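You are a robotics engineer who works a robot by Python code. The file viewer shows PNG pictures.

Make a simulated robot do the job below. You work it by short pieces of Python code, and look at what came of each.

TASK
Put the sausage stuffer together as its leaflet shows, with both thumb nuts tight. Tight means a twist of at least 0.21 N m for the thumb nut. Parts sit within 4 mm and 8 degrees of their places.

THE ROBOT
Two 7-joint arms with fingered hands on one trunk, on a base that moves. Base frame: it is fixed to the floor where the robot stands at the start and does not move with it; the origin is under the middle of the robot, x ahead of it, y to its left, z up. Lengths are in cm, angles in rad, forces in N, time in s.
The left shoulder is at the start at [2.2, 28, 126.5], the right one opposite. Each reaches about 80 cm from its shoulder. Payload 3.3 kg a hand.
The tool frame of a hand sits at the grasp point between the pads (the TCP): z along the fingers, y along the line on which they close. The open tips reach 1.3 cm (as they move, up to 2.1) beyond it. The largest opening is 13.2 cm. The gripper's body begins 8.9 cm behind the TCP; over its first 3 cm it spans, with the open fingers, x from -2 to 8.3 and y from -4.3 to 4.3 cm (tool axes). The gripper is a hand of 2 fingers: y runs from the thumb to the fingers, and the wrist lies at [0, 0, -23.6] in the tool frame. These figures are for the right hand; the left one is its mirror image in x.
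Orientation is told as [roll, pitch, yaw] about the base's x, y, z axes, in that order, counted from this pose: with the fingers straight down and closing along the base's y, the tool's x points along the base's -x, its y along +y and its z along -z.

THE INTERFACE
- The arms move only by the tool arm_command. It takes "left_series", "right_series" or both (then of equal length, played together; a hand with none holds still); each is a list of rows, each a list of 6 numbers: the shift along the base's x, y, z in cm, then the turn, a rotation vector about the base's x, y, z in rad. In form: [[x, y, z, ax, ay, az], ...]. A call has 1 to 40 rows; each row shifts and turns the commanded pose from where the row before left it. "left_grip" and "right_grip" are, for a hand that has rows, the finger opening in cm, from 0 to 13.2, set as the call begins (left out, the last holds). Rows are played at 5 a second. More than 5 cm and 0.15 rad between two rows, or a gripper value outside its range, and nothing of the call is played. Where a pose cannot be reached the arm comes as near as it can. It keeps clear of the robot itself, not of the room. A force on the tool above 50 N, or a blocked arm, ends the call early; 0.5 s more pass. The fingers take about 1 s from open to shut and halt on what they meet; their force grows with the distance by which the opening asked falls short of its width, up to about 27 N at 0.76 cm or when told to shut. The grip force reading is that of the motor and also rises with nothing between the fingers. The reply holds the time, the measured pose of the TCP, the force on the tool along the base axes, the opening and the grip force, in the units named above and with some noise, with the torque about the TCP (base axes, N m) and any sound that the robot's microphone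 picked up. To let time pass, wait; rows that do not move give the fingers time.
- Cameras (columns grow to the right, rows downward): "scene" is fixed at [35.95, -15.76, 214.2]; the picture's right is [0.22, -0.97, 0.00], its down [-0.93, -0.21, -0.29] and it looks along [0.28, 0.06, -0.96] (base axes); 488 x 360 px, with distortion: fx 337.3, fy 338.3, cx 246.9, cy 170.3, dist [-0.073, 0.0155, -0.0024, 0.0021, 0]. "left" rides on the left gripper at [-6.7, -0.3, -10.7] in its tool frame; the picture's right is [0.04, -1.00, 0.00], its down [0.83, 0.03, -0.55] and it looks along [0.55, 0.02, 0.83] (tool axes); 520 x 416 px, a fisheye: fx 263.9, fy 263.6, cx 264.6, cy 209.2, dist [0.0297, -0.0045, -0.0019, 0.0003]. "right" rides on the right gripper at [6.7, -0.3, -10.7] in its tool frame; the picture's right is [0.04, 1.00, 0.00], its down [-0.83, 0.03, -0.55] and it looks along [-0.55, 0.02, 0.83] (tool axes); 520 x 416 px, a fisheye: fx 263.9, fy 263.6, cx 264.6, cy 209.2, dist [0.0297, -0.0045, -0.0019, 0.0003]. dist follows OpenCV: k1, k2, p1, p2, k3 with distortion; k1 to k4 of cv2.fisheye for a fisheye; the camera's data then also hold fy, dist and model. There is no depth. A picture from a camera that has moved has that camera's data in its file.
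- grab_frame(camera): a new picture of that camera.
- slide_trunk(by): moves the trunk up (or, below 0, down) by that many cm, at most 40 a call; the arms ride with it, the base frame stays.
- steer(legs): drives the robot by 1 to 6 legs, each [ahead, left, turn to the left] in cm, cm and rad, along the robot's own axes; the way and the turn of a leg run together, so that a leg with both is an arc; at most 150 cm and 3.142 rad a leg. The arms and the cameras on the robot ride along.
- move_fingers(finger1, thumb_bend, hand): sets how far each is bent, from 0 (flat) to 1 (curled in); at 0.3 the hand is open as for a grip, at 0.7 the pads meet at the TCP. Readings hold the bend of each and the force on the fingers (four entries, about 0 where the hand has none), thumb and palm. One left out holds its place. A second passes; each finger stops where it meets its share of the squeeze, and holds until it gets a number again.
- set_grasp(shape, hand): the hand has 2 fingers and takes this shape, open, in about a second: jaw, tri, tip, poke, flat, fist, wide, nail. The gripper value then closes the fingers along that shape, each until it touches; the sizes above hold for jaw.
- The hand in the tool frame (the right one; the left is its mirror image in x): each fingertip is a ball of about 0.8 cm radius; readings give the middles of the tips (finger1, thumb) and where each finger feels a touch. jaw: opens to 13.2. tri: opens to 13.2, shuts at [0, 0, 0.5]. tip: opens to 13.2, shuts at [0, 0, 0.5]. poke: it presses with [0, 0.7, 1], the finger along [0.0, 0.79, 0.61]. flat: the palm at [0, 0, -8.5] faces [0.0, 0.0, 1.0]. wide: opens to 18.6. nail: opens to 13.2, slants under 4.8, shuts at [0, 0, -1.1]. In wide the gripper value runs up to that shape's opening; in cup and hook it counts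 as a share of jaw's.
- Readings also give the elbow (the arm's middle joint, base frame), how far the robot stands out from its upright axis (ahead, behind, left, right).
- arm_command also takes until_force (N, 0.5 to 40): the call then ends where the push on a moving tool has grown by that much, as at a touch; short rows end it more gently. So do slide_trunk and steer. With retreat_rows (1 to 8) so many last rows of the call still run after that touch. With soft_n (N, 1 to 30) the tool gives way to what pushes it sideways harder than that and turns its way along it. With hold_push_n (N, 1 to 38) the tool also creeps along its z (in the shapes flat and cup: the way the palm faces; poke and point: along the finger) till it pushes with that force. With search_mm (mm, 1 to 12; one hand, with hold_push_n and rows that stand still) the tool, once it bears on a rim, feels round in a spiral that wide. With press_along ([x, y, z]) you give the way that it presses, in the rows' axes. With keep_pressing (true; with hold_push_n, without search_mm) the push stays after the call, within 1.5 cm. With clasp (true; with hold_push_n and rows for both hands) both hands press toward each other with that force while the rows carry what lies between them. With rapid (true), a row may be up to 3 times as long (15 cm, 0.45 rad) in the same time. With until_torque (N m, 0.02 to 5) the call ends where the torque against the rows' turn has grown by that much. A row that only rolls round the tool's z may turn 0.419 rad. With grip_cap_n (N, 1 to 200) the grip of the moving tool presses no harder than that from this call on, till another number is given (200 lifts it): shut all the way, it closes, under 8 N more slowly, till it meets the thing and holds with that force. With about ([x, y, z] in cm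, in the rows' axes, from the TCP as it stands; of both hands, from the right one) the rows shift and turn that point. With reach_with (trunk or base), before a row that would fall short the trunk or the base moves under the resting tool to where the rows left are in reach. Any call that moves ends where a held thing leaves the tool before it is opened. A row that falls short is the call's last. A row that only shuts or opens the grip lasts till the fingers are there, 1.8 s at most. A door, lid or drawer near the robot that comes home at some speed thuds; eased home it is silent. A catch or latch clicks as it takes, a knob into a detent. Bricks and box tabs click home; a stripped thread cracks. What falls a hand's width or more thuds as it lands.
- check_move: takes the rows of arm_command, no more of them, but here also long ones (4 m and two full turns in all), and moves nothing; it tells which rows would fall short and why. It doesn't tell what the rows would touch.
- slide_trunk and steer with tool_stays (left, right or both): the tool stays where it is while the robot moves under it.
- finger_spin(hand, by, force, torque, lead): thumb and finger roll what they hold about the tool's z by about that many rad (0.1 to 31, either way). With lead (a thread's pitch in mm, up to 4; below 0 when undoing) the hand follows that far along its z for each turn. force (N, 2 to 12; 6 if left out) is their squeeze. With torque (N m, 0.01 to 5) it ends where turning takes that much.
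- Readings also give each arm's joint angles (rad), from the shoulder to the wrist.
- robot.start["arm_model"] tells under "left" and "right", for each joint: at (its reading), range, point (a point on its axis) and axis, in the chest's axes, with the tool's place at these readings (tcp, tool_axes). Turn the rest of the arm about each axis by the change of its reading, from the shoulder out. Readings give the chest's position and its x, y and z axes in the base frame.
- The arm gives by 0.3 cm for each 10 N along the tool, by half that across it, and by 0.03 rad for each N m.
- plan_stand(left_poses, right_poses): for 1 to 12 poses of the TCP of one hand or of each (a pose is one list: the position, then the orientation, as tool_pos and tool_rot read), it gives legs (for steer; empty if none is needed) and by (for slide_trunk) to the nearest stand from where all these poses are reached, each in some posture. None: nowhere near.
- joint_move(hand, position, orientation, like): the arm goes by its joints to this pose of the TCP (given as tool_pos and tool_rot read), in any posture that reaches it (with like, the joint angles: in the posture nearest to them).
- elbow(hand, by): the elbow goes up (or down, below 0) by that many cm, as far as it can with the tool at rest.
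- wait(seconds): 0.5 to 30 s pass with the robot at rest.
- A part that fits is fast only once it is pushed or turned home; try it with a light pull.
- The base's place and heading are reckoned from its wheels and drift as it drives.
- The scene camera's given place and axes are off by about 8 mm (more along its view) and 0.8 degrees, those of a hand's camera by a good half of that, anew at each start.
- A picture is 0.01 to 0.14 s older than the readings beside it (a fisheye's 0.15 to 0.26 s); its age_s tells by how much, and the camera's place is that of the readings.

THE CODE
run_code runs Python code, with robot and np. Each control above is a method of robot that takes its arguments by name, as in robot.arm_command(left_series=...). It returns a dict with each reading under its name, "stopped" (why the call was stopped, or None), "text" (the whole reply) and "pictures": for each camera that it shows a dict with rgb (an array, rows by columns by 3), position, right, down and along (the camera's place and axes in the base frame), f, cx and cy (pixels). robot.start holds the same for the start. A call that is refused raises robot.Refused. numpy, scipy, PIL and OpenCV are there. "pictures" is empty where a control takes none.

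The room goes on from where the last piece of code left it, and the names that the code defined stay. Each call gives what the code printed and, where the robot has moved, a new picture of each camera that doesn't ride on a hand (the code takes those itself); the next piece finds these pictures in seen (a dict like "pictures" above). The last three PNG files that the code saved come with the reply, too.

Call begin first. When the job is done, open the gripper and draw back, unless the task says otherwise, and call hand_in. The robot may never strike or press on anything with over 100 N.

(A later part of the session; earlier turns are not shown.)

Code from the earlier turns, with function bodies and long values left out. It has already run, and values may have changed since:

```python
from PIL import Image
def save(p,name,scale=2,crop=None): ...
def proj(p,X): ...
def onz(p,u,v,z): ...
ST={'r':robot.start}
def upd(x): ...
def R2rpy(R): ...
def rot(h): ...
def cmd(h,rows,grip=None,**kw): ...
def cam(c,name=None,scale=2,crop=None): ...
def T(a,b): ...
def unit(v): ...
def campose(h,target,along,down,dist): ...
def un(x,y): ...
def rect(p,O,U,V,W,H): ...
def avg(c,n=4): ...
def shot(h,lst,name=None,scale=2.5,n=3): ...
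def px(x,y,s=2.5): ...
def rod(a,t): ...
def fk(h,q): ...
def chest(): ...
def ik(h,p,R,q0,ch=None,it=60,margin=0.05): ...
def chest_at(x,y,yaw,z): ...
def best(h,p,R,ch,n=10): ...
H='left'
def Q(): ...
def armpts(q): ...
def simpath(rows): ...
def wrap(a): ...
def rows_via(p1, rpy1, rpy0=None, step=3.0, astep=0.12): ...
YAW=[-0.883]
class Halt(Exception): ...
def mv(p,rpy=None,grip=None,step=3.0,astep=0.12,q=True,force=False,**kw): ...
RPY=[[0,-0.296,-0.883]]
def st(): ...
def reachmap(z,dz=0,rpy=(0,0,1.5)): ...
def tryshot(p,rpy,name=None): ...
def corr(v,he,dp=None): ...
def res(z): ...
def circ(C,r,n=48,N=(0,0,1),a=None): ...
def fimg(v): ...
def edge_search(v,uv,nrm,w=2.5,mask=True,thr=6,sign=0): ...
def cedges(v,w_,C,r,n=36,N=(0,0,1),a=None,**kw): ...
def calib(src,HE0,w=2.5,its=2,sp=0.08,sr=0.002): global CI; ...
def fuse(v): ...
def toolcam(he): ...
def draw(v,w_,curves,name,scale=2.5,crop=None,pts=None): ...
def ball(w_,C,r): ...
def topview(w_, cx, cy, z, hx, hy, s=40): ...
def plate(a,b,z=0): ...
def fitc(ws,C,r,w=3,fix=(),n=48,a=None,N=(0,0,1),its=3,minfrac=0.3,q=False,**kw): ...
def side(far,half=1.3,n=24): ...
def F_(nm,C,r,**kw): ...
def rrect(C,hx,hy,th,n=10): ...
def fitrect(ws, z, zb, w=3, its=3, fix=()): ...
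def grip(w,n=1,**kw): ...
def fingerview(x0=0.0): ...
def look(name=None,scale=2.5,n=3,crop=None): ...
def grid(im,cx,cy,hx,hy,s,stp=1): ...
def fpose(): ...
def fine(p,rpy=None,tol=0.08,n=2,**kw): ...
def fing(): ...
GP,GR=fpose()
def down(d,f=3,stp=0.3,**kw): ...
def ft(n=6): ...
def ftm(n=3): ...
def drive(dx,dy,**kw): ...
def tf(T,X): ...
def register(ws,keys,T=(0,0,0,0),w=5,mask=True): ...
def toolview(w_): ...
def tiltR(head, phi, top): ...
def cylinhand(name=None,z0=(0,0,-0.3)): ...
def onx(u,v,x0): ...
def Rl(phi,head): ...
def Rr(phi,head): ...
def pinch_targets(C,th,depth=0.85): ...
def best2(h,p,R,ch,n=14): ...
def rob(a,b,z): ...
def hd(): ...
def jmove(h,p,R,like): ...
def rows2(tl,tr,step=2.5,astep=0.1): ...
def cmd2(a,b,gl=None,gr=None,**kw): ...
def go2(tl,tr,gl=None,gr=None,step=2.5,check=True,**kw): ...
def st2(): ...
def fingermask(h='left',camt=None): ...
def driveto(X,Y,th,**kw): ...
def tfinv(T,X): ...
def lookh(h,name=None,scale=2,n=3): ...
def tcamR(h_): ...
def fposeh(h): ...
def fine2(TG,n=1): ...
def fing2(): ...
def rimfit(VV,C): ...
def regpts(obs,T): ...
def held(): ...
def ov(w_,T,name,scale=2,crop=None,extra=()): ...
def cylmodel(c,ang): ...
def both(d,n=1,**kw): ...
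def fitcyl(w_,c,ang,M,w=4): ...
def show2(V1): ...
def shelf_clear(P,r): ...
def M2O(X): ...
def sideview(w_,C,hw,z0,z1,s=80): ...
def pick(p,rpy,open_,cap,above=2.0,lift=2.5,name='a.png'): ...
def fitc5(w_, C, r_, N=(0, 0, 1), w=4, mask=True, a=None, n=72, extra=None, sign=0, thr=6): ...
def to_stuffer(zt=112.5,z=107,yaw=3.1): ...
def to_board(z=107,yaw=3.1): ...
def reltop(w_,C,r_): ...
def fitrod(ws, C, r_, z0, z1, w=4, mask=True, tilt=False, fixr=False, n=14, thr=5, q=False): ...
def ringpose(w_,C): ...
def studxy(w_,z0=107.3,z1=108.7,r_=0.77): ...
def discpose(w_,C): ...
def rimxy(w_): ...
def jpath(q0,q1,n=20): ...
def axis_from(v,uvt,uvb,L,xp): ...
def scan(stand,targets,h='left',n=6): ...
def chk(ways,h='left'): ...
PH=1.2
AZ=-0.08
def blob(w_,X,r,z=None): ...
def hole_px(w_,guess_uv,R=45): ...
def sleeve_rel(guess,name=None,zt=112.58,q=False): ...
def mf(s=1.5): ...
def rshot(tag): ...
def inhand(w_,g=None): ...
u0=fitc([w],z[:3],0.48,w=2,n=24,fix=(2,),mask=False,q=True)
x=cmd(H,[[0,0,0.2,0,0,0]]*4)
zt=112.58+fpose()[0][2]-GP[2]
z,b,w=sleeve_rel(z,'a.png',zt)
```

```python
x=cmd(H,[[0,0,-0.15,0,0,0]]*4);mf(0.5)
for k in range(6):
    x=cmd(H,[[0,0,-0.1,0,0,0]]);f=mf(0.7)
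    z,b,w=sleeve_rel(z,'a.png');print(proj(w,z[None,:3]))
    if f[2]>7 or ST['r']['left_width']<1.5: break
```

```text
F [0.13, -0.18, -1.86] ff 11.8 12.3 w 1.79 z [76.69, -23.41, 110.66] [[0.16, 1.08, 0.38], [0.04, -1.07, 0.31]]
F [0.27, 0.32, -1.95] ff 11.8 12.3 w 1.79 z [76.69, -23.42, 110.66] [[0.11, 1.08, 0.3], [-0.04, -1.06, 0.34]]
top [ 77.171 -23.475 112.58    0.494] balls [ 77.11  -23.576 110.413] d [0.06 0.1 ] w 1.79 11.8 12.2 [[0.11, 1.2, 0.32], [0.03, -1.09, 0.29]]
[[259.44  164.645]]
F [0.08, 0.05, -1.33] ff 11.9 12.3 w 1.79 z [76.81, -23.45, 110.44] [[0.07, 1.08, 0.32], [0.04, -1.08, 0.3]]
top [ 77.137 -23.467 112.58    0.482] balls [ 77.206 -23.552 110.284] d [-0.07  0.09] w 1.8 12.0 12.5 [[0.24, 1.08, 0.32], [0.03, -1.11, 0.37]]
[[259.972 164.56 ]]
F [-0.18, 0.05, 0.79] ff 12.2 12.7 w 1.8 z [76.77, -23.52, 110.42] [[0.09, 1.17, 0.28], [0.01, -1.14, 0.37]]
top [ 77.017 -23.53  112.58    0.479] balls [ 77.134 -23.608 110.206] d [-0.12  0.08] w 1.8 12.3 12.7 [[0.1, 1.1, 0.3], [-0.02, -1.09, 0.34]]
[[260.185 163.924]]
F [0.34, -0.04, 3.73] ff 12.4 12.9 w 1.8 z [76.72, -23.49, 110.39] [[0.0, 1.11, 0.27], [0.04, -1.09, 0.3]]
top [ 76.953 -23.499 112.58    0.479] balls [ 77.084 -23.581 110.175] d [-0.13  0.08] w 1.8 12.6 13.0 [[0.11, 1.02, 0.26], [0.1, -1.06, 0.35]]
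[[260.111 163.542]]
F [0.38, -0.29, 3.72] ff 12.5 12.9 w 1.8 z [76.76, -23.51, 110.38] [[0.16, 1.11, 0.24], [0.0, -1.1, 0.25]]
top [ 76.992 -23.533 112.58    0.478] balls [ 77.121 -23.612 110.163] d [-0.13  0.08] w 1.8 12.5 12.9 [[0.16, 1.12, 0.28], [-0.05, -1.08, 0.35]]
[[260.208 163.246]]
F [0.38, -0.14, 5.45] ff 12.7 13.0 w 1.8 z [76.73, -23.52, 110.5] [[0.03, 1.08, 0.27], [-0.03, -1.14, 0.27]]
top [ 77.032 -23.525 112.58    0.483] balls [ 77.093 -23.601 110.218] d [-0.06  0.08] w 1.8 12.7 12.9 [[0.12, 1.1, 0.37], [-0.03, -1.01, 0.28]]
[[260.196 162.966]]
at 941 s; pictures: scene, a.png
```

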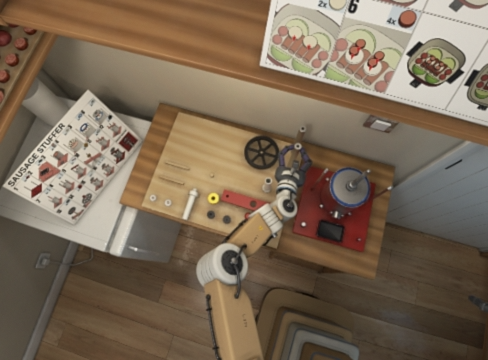

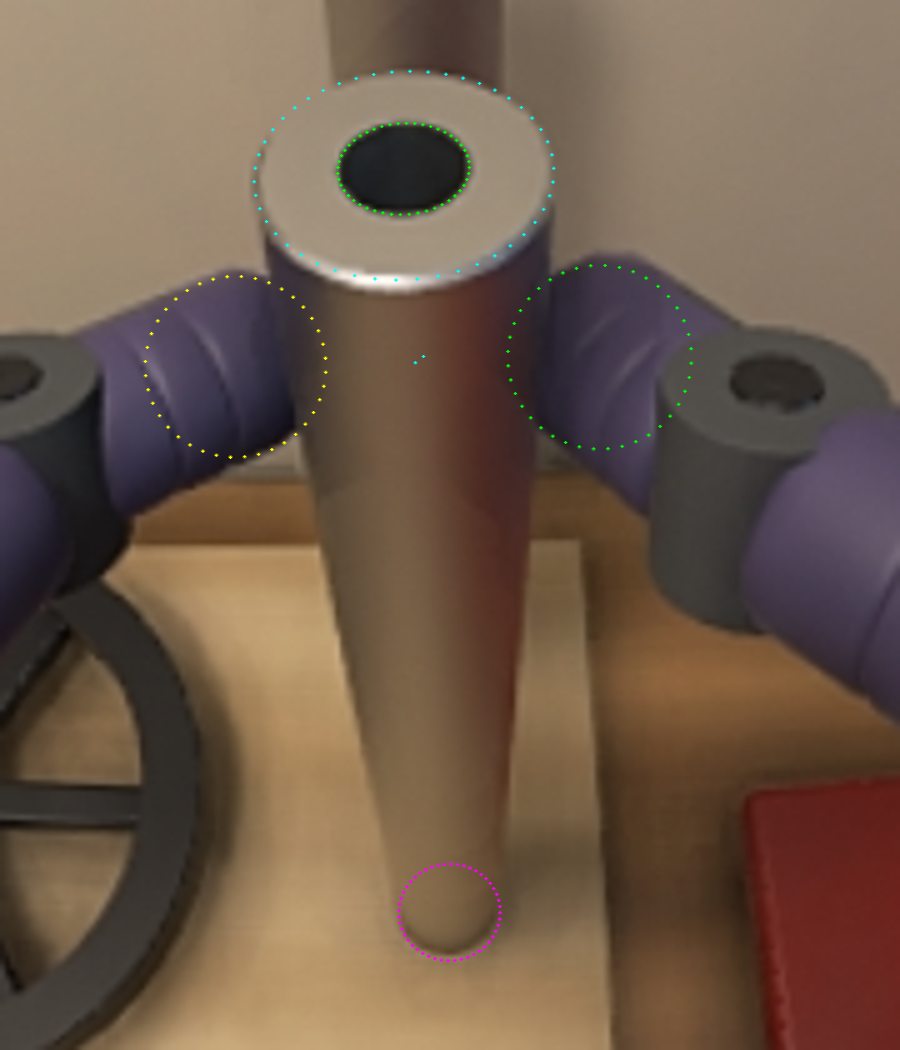

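```python
x=cmd(H,[[0,0,0.2,0,0,0]]*3);mf(0.5)
x=cmd(H,[[0,0,0.5,0,0,0]]*14,until_force=3);print(x['stopped']);mf(1)
zt=112.58+fpose()[0][2]-GP[2]
z,b,w=sleeve_rel(z,'a.png',zt);print(proj(w,z[None,:3]));save(w,'b.png',2);st()
```

```text
F [0.41, -0.21, -1.73] ff 12.3 12.6 w 1.78 z [76.64, -23.53, 110.56] [[0.12, 1.12, 0.32], [-0.03, -1.12, 0.28]]
None
F [-0.04, -0.09, -1.78] ff 12.1 12.4 w 1.78 z [76.57, -23.4, 117.6] [[0.08, 1.16, 0.29], [0.15, -1.08, 0.35]]
top [ 76.94  -23.467 119.697   0.481] balls [ 77.018 -23.55  117.407] d [-0.08  0.08] w 1.78 12.1 12.4 [[0.09, 1.09, 0.28], [0.01, -1.11, 0.28]]
[[260.024 164.874]]
left t 946.9 pos [76.57, -23.4, 117.6] rot [-0.004, -1.204, -0.073] F [0.5, 0.4, -2.1] M [0.0, 0.01, -0.04] w 1.78 gf 13.7 stop: None
left q [1.656, 0.717, -2.122, 1.421, -0.073, -0.606, -2.69] elbow [34.56, -7.64, 138.87] chest [5.74, -50.81, 138.31]
shelf 24.9
at 947 s; pictures: scene, a.png, b.png
```

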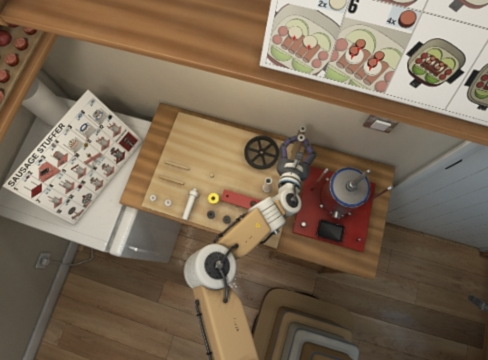

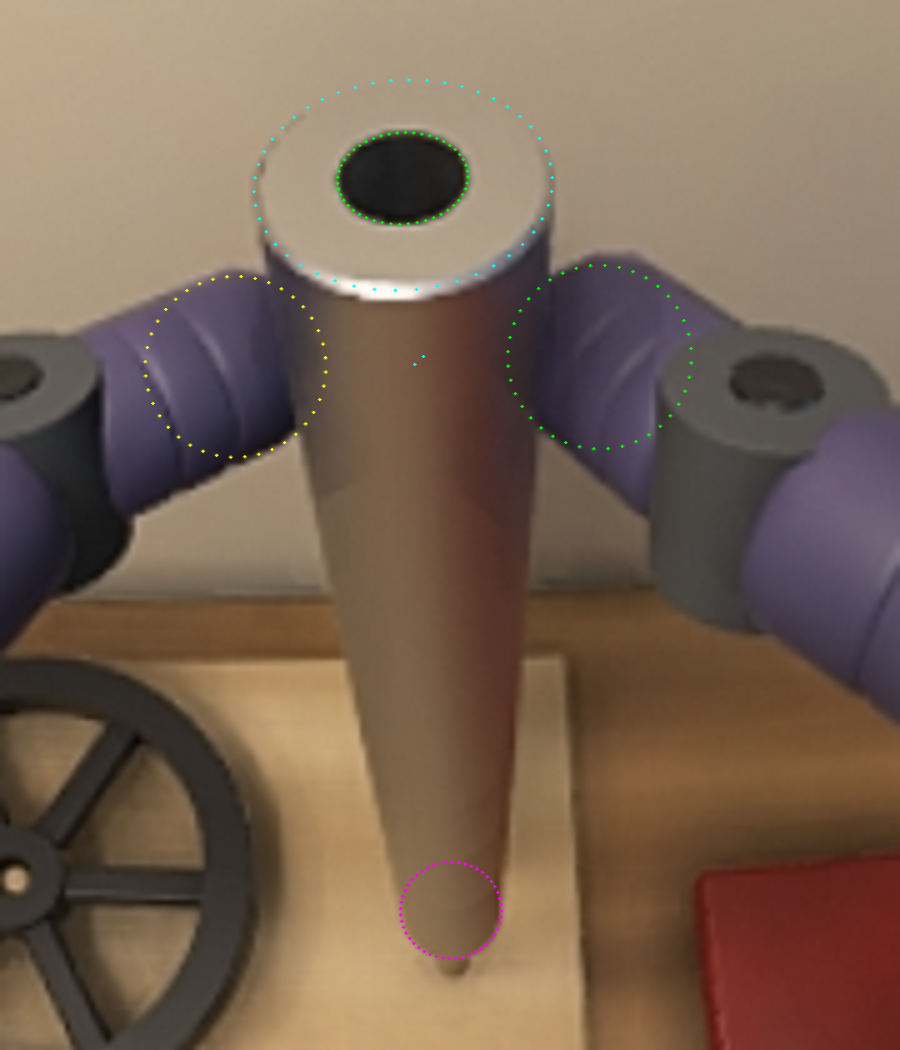

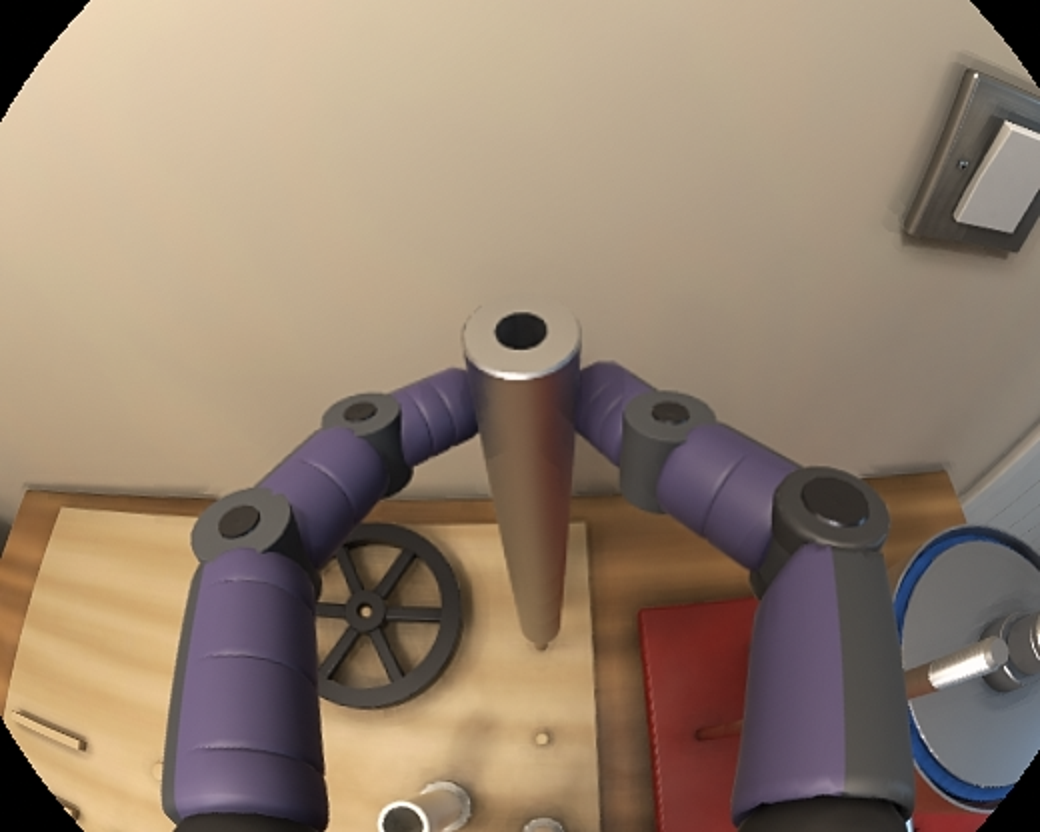

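```python
RPY[0]=[0,-PH,AZ];YAW[0]=AZ
def held():
    r=ST['r']
    if r['left_width']<1.5 or r['left_finger forces'][0]<6: raise Halt('grip changed')
mv([76.6,-23.4,128],step=1.2,until_force=3);held()
mv([73,-23.4,139],step=1.5);held();st()
mv([63.5,-28,139],step=1.5);held()
mv([63.5,-52.3,139],step=1.5);held();st()
upd(robot.wait(seconds=1));w=look('a.png',2)
```

```text
left t 953.4 pos [73.08, -23.32, 139.01] rot [-0.015, -1.197, -0.067] F [-0.5, 0.8, -2.0] M [-0.02, 0.0, 0.0] w 1.78 gf 14.3 stop: None
left q [2.143, 0.796, -1.908, 1.597, -0.764, -0.447, -2.443] elbow [30.19, -6.01, 149.35] chest [5.73, -50.91, 138.37]
shelf 9.6
left t 957.2 pos [63.36, -35.74, 139.03] rot [0.017, -1.202, -0.092] F [0.3, -1.1, -0.1] M [0.01, 0.04, -0.01] w 0.14 gf 0.1 stop: stopped in row 7 (left hand): the held thing left the tool; the commanded pose is now the measured one
Traceback (most recent call last):
  File "code138", line 8, in <module>
    mv([63.5,-52.3,139],step=1.5);held();st()
                                  ~~~~^^
  File "code138", line 4, in held
    if r['left_width']<1.5 or r['left_finger forces'][0]<6: raise Halt('grip changed')
                                                            ^^^^^^^^^^^^^^^^^^^^^^^^^^
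Halt: grip changed
at 957 s; pictures: scene
```

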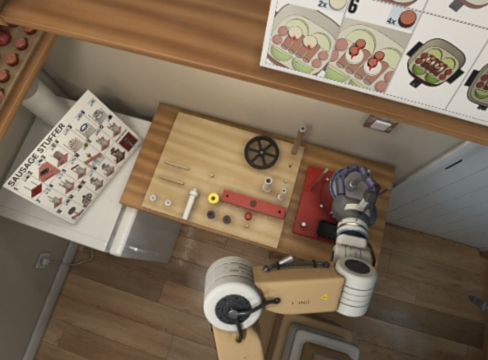

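```python
print(ST['r']['text'])
upd(robot.wait(seconds=2));print([l for l in ST['r']['text'].split('\n') if 'sound' in l or 'heard' in l])
w=look('a.png',2.5)
sc=robot.grab_frame(camera='scene')['pictures']['scene'];save(sc,'b.png',3)
w_=lookh('right','c.png',2)
```

```text
t: 957.2
left_tool_pos: [63.36, -35.74, 139.03]
left_tool_rot: [0.017, -1.202, -0.092]
left_ft_force: [0.3, -1.1, -0.1]
left_moment: [0.01, 0.04, -0.01]
left_width: 0.14
left_grasp_force: 0.1
left_shape: jaw
left_bend: [0.7, 0.7]
left_finger forces: [0.0, 0.1, 0.0, 0.0, 0.1, 0.1]
left_fingertips: [[-0.04, 0.86, 0.52], [0.01, -0.94, 0.55]]
left_joint angles: [2.25, 0.483, -1.836, 1.957, -1.267, -0.625, -1.702]
left_elbow: [32.19, -13.94, 154.62]
right_tool_pos: [40.57, -82.14, 119.67]
right_tool_rot: [-0.003, 0.3, 3.057]
right_ft_force: [-0.1, 0.8, 0.3]
right_moment: [-0.01, 0.0, 0.01]
right_width: 9.95
right_grasp_force: 0.0
right_shape: jaw
right_bend: [0.4, 0.4]
right_finger forces: [0.0, 0.0, 0.1, 0.0, 0.1, 0.0]
right_fingertips: [[-0.02, 5.77, 0.49], [-0.02, -5.82, 0.49]]
right_joint angles: [2.086, 0.806, -1.744, 2.236, -1.461, 0.105, -1.721]
right_elbow: [22.57, -99.57, 148.91]
left joints allow a turn about the tool's z of: [1.396, -4.712]
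trunk travel left (down, up): [-66.5, 9.6]
robot x, y, heading: [5.01, -50.73, -0.083]
stands out: [58.5, 31.0, 45.5, 53.5]
chest position: [5.62, -50.88, 138.39]
chest axes: [[0.9963, -0.0862, -0.0048], [0.0862, 0.9963, -0.0003], [0.0048, -0.0001, 1.0]]
stopped in row 7 (left hand): the held thing left the tool; the commanded pose is now the measured one
['heard: thud, thud, thud']
at 961 s; pictures: scene, a.png, b.png, c.png
```

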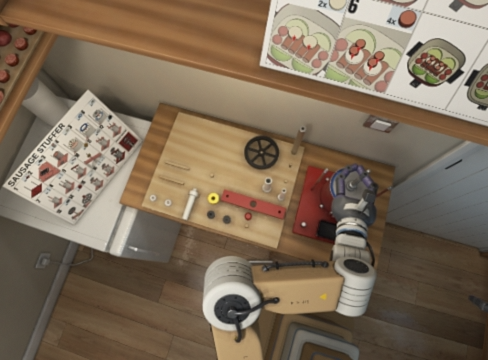

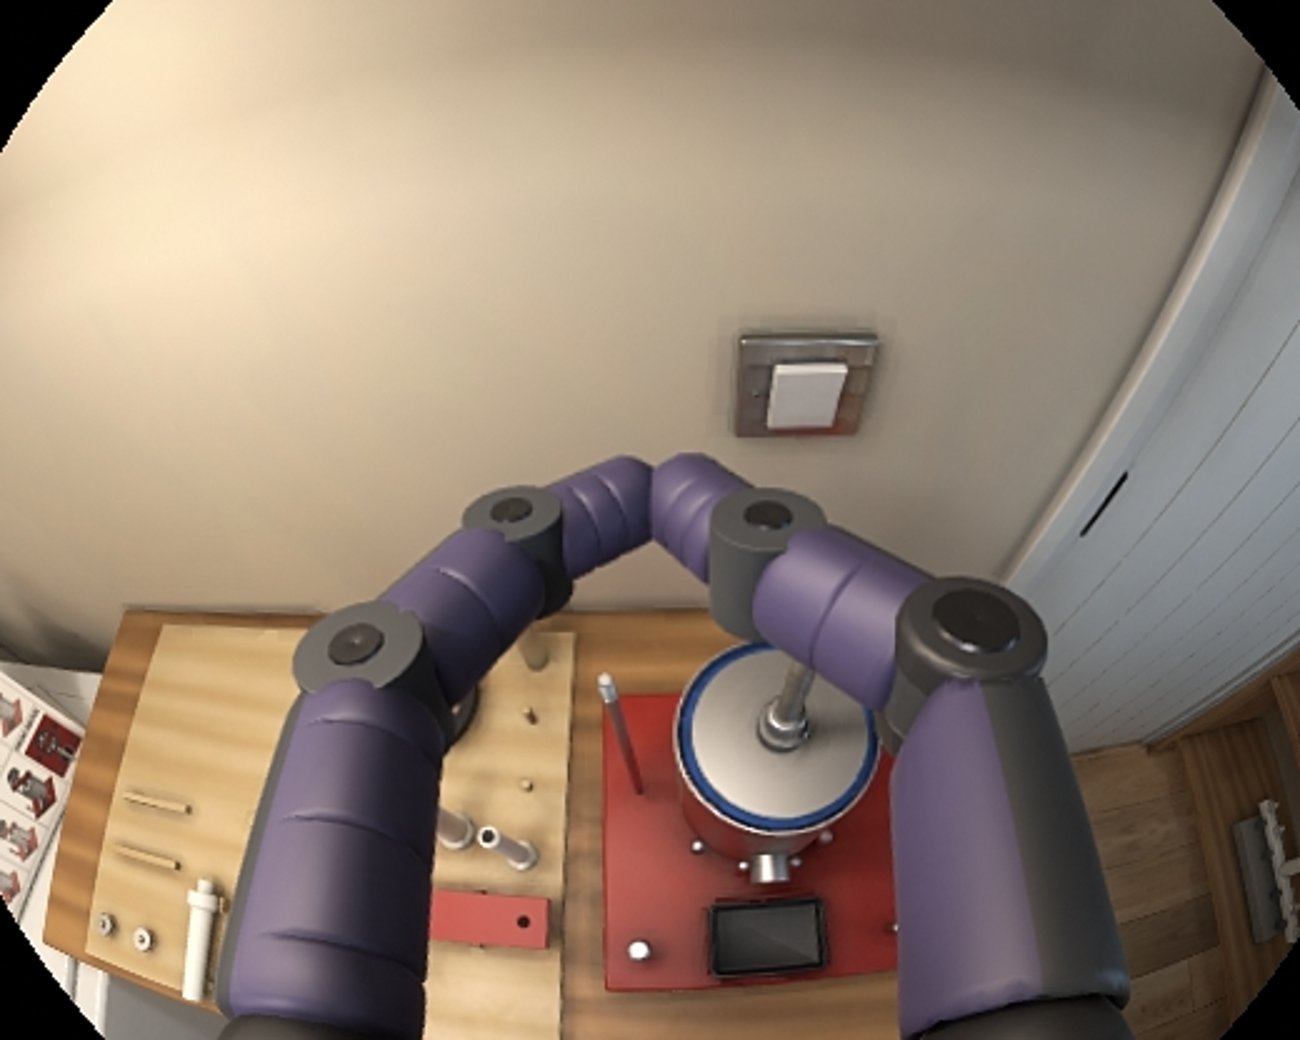

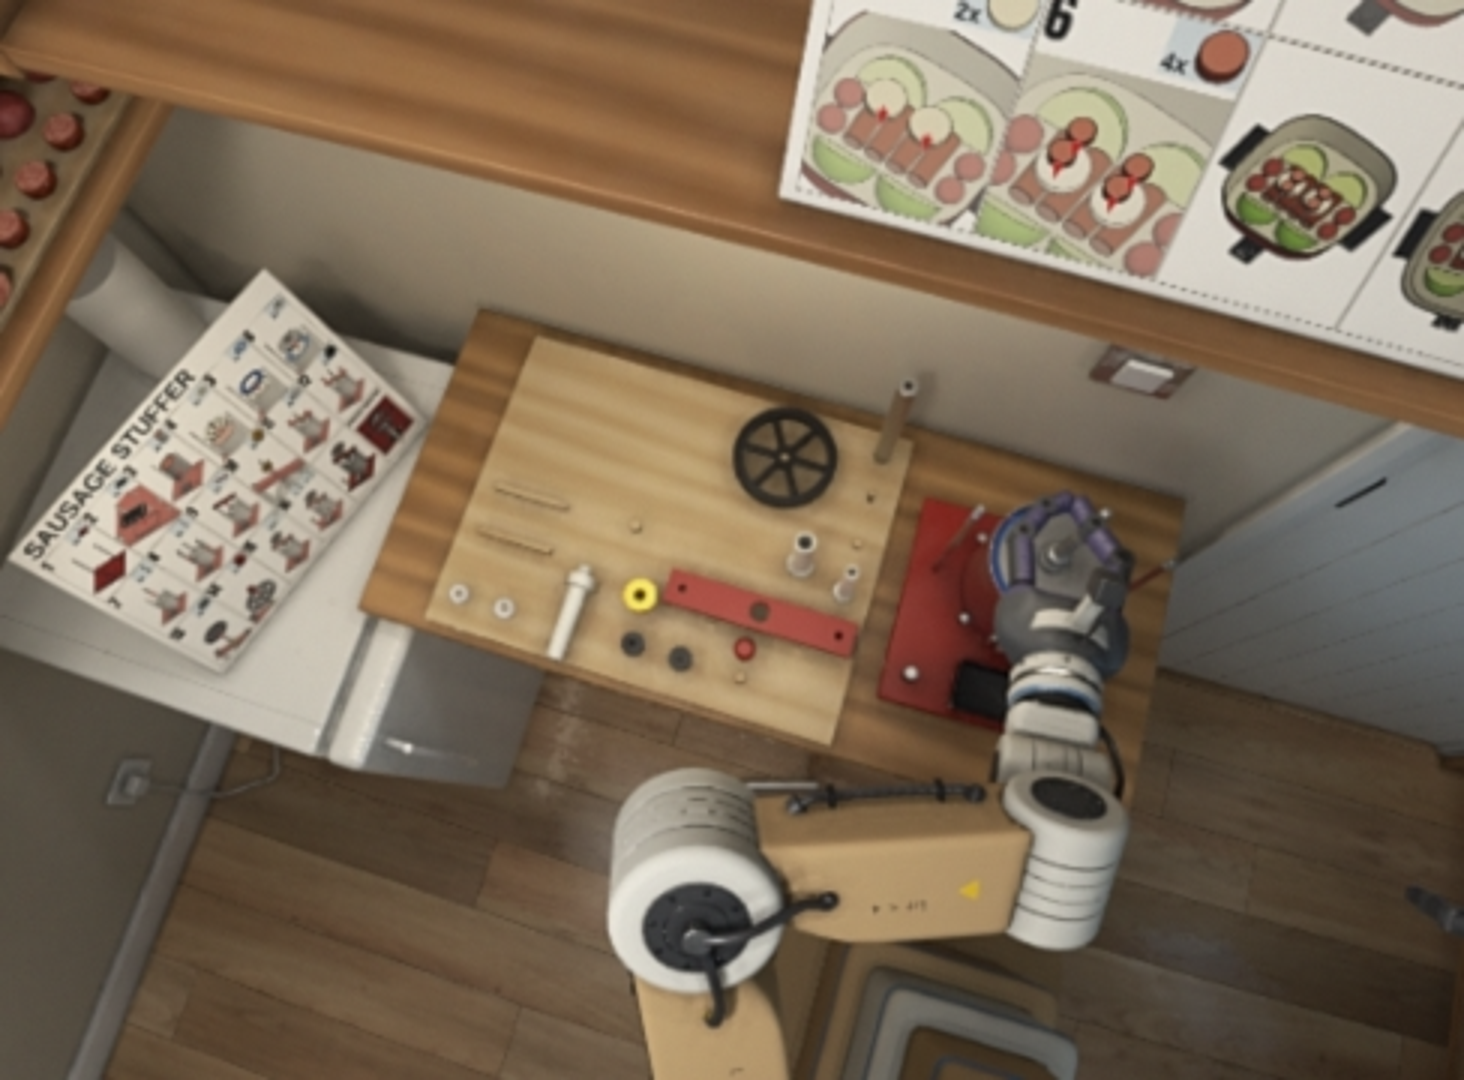

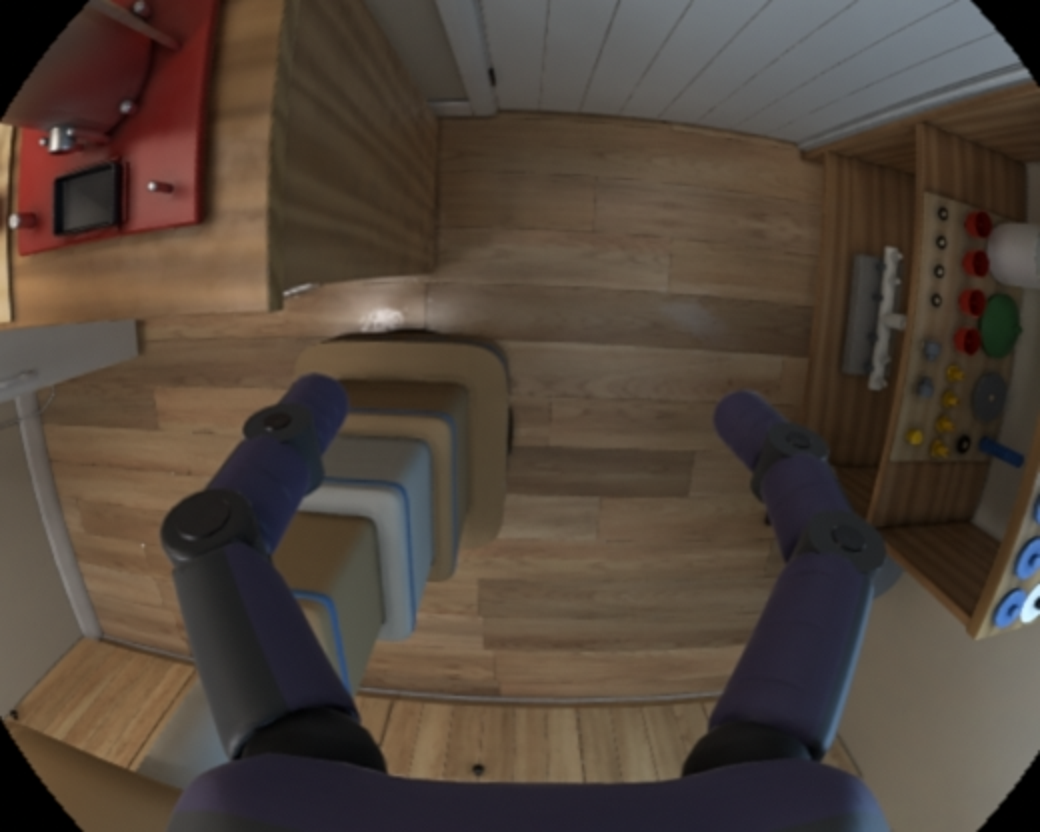

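```python
YAW[0]=R2rpy(rot(H))[2]
print(onz(sc,*px(745,786,3),1),onz(sc,*px(815,788,3),1))
mv([56,-30,126],[0,-0.9,-0.08],grip=10,until_force=4);w=look('b.png',2)
mv([44,-26,116],[0,-0.5,-0.08],until_force=4);upd(robot.wait(seconds=0.5));wf=look('a.png',2.5);st()
```

```text
[ 41.567 -15.139   1.   ] [ 44.384 -29.187   1.   ]
left t 976.8 pos [44.29, -25.67, 115.66] rot [0.007, -0.498, -0.085] F [-0.1, -0.1, -0.5] M [0.0, -0.02, -0.01] w 9.91 gf 0.0 stop: None
left q [2.203, 0.77, -2.112, 2.517, -1.227, -0.302, -1.471] elbow [30.16, -6.38, 150.64] chest [5.58, -50.91, 138.38]
shelf 27.2
at 977 s; pictures: scene, b.png, a.png
```

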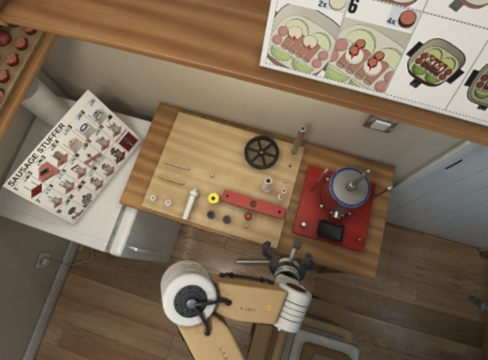

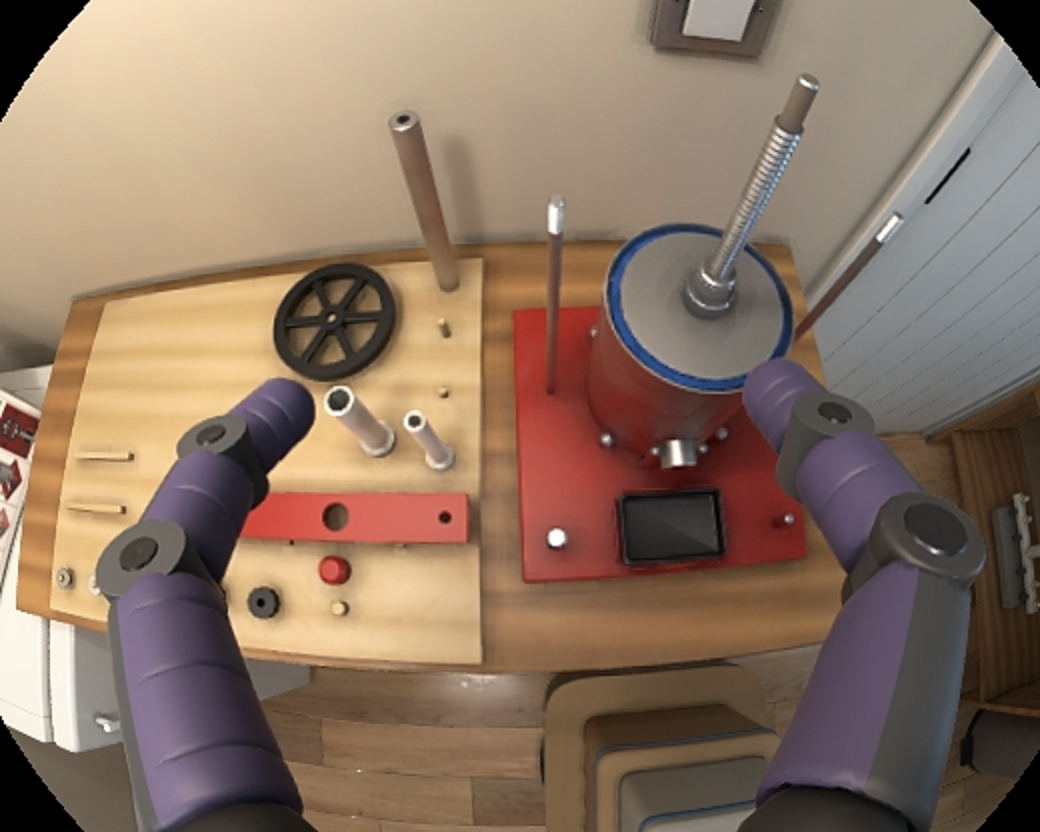

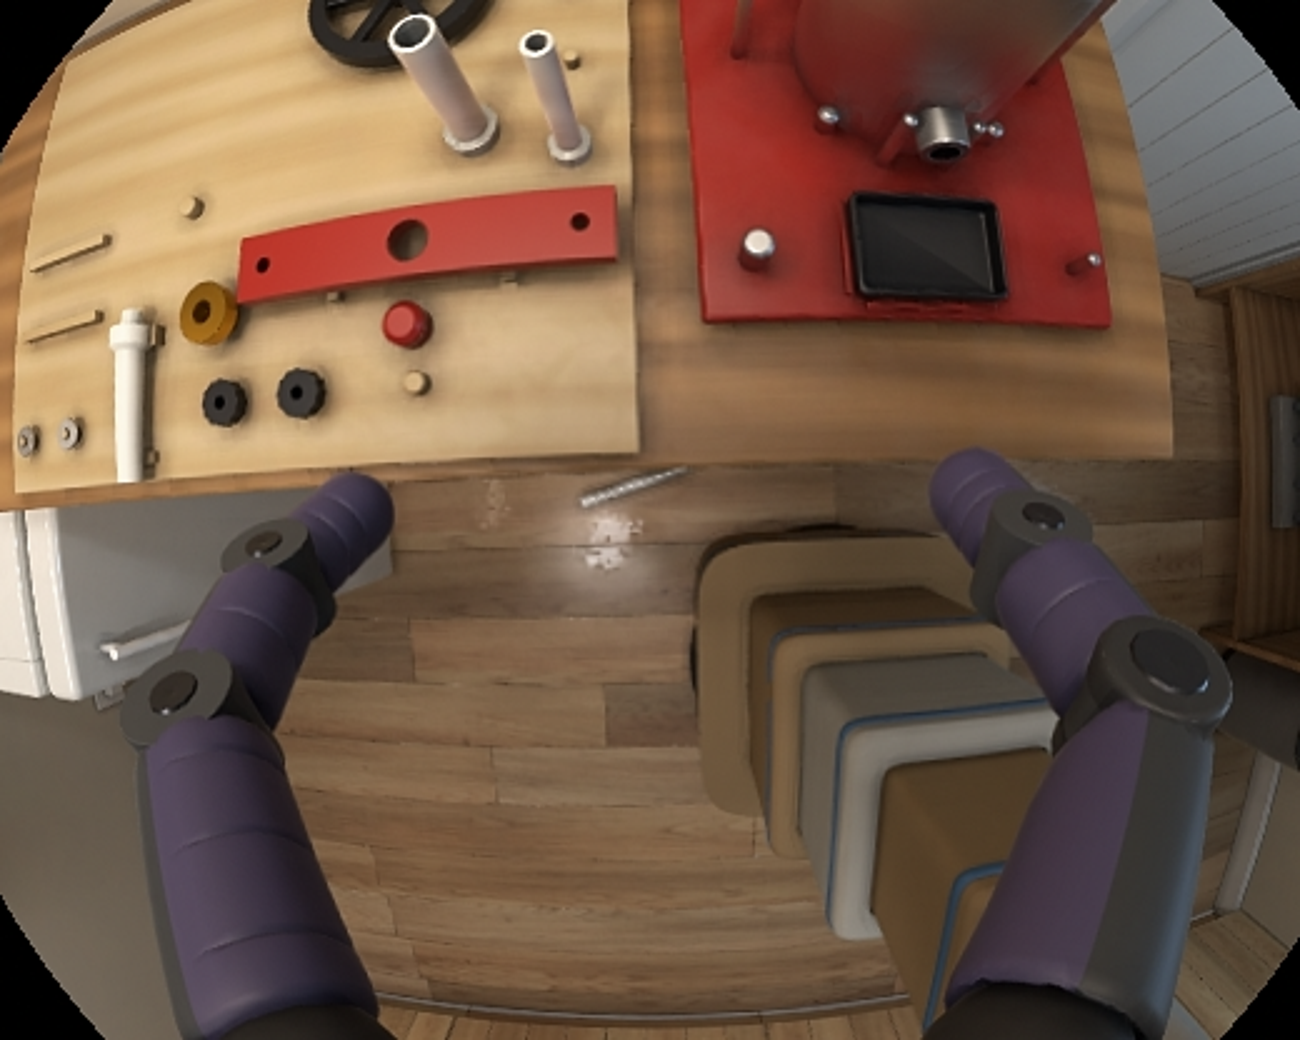

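```python
print(onz(wf,*px(582,502,2.5),1.1),onz(wf,*px(686,470,2.5),1.1))
ims=[];FD=[]
def rsh(f,t):
    upd(robot.move_fingers(finger1=f,thumb_bend=t,hand='right'));w_=lookh('right');r=ST['r'];print(f,t,r['right_bend'],r['right_fingertips'],r['right_finger forces'])
    ims.append(np.asarray(w_['rgb']).astype(np.uint8));FD.append((f,t,r['right_fingertips'],ims[-1]))
for f,t in [(0.3,0.7),(0.3,0.8),(0.3,0.9),(0.3,1.0),(0.3,0.3),(0.8,0.3),(0.9,0.3),(1.0,0.3)]: rsh(f,t)
Image.fromarray(np.vstack([np.hstack([i[130:,40:480] for i in ims[:4]]),np.hstack([i[130:,40:480] for i in ims[4:8]])])).point(lambda v:min(255,int(255*(v/255)**0.6))).save('a.png')
```

```text
[40.848 -7.59   1.1  ] [ 44.572 -28.103   1.1  ]
0.3 0.7 [0.3, 0.7] [[-0.03, 7.46, 0.52], [0.01, -0.9, 0.47]] [0.1, 0.1, 0.1, 0.0, 0.1, 0.2]
0.3 0.8 [0.3, 0.79] [[-0.03, 7.46, 0.52], [-0.07, 0.77, -0.62]] [0.0, 0.1, 0.0, 0.0, 0.1, 0.0]
0.3 0.9 [0.3, 0.93] [[-0.03, 7.46, 0.52], [-0.01, 2.15, -2.83]] [0.1, 0.0, 0.1, 0.0, 0.2, 0.1]
0.3 1.0 [0.3, 1.0] [[-0.03, 7.46, 0.52], [-0.01, 2.79, -4.04]] [0.0, 0.0, 0.0, 0.1, 0.1, 0.0]
0.3 0.3 [0.3, 0.34] [[-0.03, 7.46, 0.52], [0.07, -6.61, 0.67]] [0.1, 0.1, 0.0, 0.0, 0.0, 0.0]
0.8 0.3 [0.8, 0.3] [[0.05, -0.74, -0.85], [-0.04, -7.59, 0.49]] [0.0, 0.0, 0.0, 0.0, 0.0, 0.0]
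0.9 0.3 [0.9, 0.3] [[0.03, -1.82, -2.53], [-0.03, -7.53, 0.53]] [0.1, 0.0, 0.1, 0.1, 0.1, 0.0]
1.0 0.3 [1.0, 0.28] [[-0.01, -2.07, -4.39], [-0.03, -7.53, 0.53]] [0.0, 0.0, 0.0, 0.0, 0.1, 0.0]
at 990 s; pictures: scene, a.png
```

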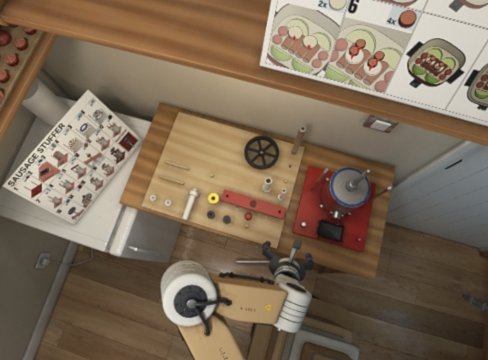

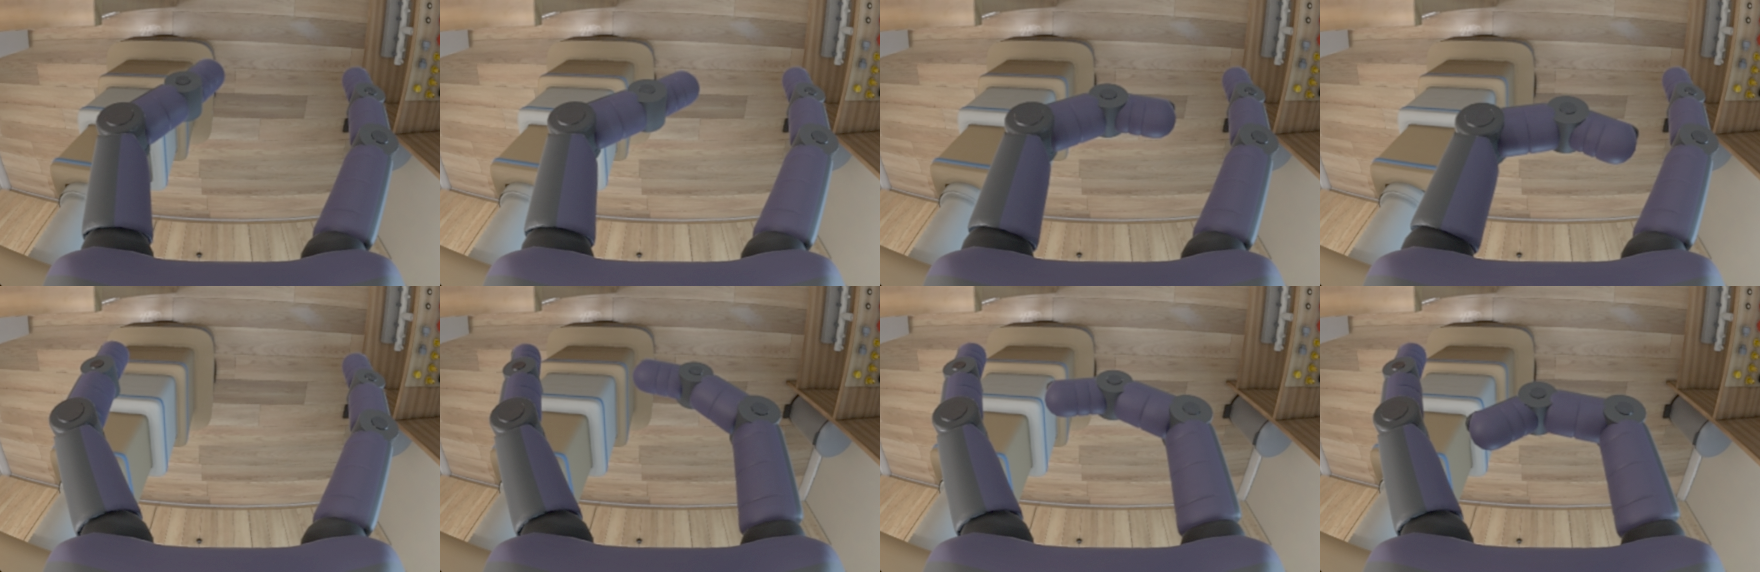

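```python
cmd('right',[[0]*6]*3,6)
ps=[[42.7,-17.9,1.5,0,0.4,1.75],[42.7,-17.9,12,0,0.4,1.75]]
try:
    r_=robot.plan_stand(left_poses=ps);print(r_['text'])
except Exception as e: print(e)
drive(-20,0);st2();print(ST['r']['stands out'])
wf=look('a.png',2.5)
```

```text
legs: None
by: None
drive None [-14.86, -50.62, -0.085]
left t 993.4 pos [24.08, -25.62, 115.9] rot [0.007, -0.502, -0.084] F [0.1, -0.6, -0.5] M [-0.02, -0.04, -0.01] w 9.91 gf 0.0 stop: None
left q [2.204, 0.77, -2.112, 2.519, -1.229, -0.302, -1.47] elbow [9.72, -6.33, 150.9] chest [-14.57, -50.93, 138.44]
right t 993.4 pos [20.36, -82.04, 119.7] rot [-0.003, 0.297, 3.059] F [0.5, -0.1, -0.6] M [-0.02, -0.01, 0.03] w 5.97 gf 0.2 stop: None
right q [2.086, 0.808, -1.744, 2.236, -1.461, 0.105, -1.721] elbow [2.6, -99.81, 149.07] chest [-14.57, -50.93, 138.44]
[42.7, 28.8, 53.7, 53.6]
at 994 s; pictures: scene, a.png
```

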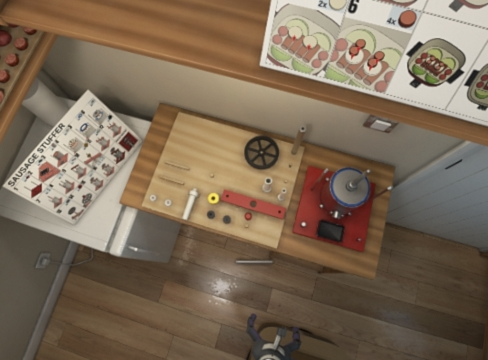

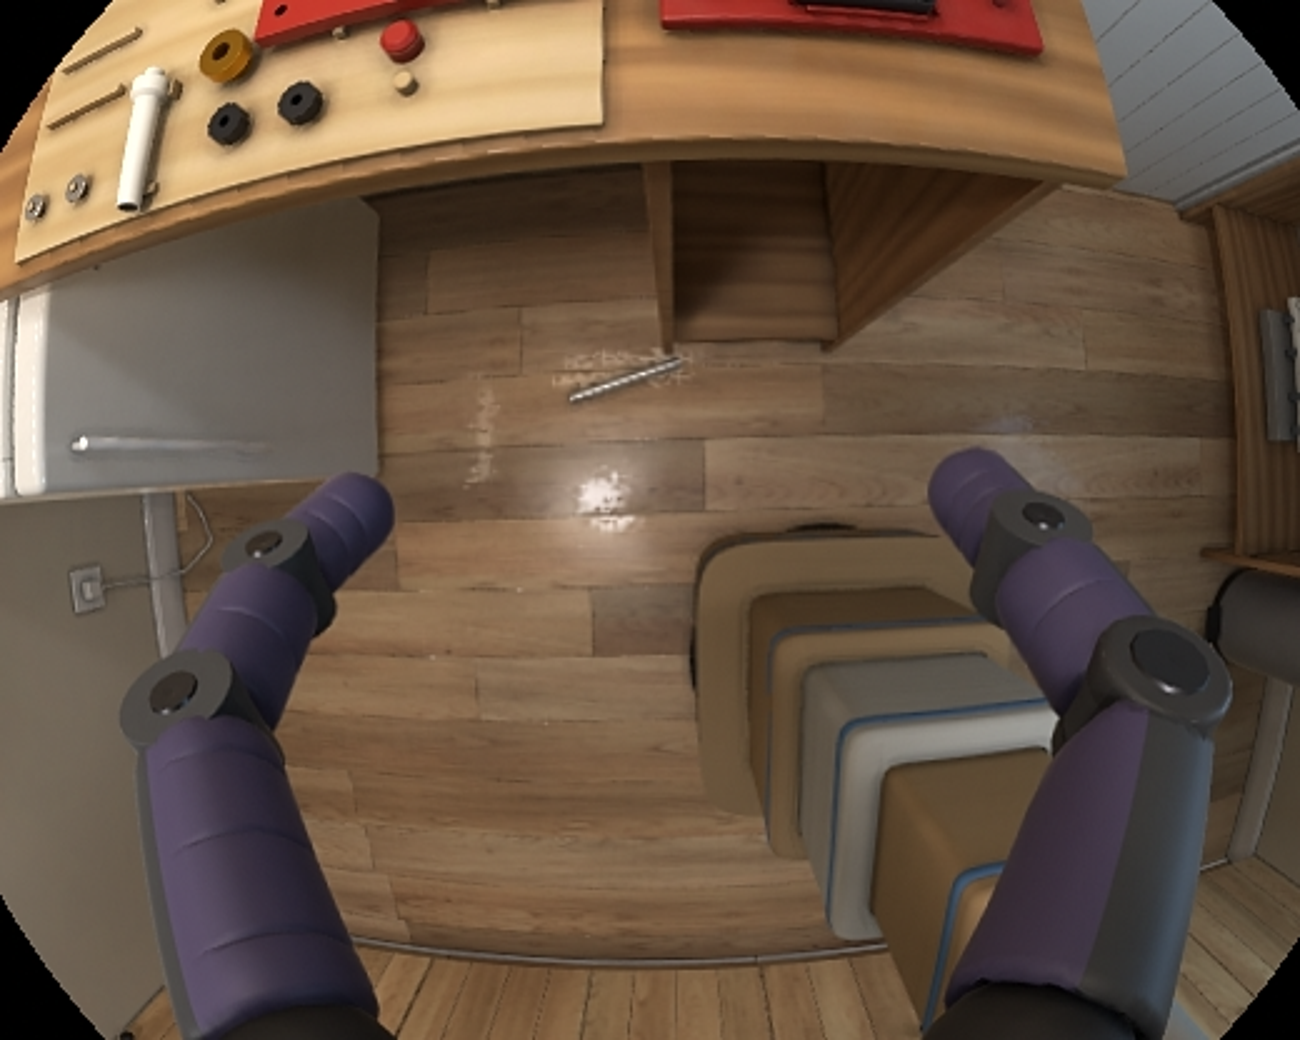

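```python
E1=onz(wf,*px(569,399,2.5),1.1);E2=onz(wf,*px(681,361,2.5),1.1);print(E1,E2,np.linalg.norm(E1-E2))
for uv in [(662,352),(676,352),(830,350),(378,478),(380,210)]: print(uv,onz(wf,*px(*uv,2.5),0))
for hnd in ('left_poses','right_poses'):
  for z_ in (1.5,5,12):
    for rpy in ([0,0,1.75],[0,0,1.75-np.pi],[0,0,0],[0,-0.4,1.75],[0,0.4,1.75]):
        try:
            r_=robot.plan_stand(**{hnd:[[42.7,-17.9,z_]+rpy]});print(hnd,z_,np.round(rpy,2),r_['text'].replace('\n',' '))
        except Exception as e: print(z_,rpy,e)
```

```text
[40.69  -7.389  1.1  ] [ 45.322 -29.552   1.1  ] 22.64141300678468
(662, 352) [ 47.69  -26.156   0.   ]
(676, 352) [ 47.373 -28.834   0.   ]
(830, 350) [ 44.837 -58.91    0.   ]
(378, 478) [30.705 34.57   0.   ]
(380, 210) [88.37  29.728  0.   ]
left_poses 1.5 [0.   0.   1.75] legs: [[30.0, 7.5, 0.0], [0.0, 0.0, -0.262]] by: -60.0
left_poses 1.5 [ 0.    0.   -1.39] legs: [[30.0, 7.5, 0.0], [0.0, 0.0, -0.262]] by: -60.0
left_poses 1.5 [0 0 0] legs: [[30.0, 7.5, 0.0], [0.0, 0.0, -0.262]] by: -60.0
left_poses 1.5 [ 0.   -0.4   1.75] legs: None by: None
left_poses 1.5 [0.   0.4  1.75] legs: None by: None
left_poses 5 [0.   0.   1.75] legs: [[30.0, 7.5, 0.0], [0.0, 0.0, -0.262]] by: -60.0
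left_poses 5 [ 0.    0.   -1.39] legs: [[30.0, 7.5, 0.0], [0.0, 0.0, -0.262]] by: -60.0
left_poses 5 [0 0 0] legs: [[30.0, 15.0, 0.0], [0.0, 0.0, -0.262]] by: -60.0
left_poses 5 [ 0.   -0.4   1.75] legs: [[30.0, 7.5, 0.0], [0.0, 0.0, -0.524]] by: -60.0
left_poses 5 [0.   0.4  1.75] legs: [[22.5, 22.5, 0.0], [0.0, 0.0, -0.524]] by: -60.0
left_poses 12 [0.   0.   1.75] legs: [[30.0, 7.5, 0.0]] by: -60.0
left_poses 12 [ 0.    0.   -1.39] legs: [[30.0, 7.5, 0.0]] by: -60.0
left_poses 12 [0 0 0] legs: [[30.0, 7.5, 0.0]] by: -60.0
left_poses 12 [ 0.   -0.4   1.75] legs: [[30.0, 7.5, 0.0], [0.0, 0.0, -0.262]] by: -60.0
left_poses 12 [0.   0.4  1.75] legs: [[22.5, 22.5, 0.0], [0.0, 0.0, -0.262]] by: -60.0
right_poses 1.5 [0.   0.   1.75] legs: [[22.5, 22.5, 0.0], [0.0, 0.0, 1.571]] by: -60.0
right_poses 1.5 [ 0.    0.   -1.39] legs: [[22.5, 22.5, 0.0], [0.0, 0.0, 1.571]] by: -60.0
right_poses 1.5 [0 0 0] legs: None by: None
right_poses 1.5 [ 0.   -0.4   1.75] legs: None by: None
right_poses 1.5 [0.   0.4  1.75] legs: None by: None
right_poses 5 [0.   0.   1.75] legs: [[22.5, 52.5, 0.0], [0.0, 0.0, 0.524]] by: -60.0
right_poses 5 [ 0.    0.   -1.39] legs: [[22.5, 52.5, 0.0], [0.0, 0.0, 0.524]] by: -60.0
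right_poses 5 [0 0 0] legs: [[22.5, 60.0, 0.0], [0.0, 0.0, 0.524]] by: -60.0
right_poses 5 [ 0.   -0.4   1.75] legs: [[22.5, 22.5, 0.0], [0.0, 0.0, 1.047]] by: -60.0
right_poses 5 [0.   0.4  1.75] legs: [[22.5, 60.0, 0.0], [0.0, 0.0, 0.524]] by: -60.0
right_poses 12 [0.   0.   1.75] legs: [[22.5, 60.0, 0.0], [0.0, 0.0, 0.262]] by: -60.0
right_poses 12 [ 0.    0.   -1.39] legs: [[22.5, 60.0, 0.0], [0.0, 0.0, 0.262]] by: -60.0
right_poses 12 [0 0 0] legs: [[22.5, 60.0, 0.0], [0.0, 0.0, 0.262]] by: -60.0
right_poses 12 [ 0.   -0.4   1.75] legs: [[22.5, 22.5, 0.0], [0.0, 0.0, 1.047]] by: -60.0
right_poses 12 [0.   0.4  1.75] legs: [[22.5, 60.0, 0.0], [0.0, 0.0, 0.524]] by: -60.0
at 994 s; pictures: scene
```

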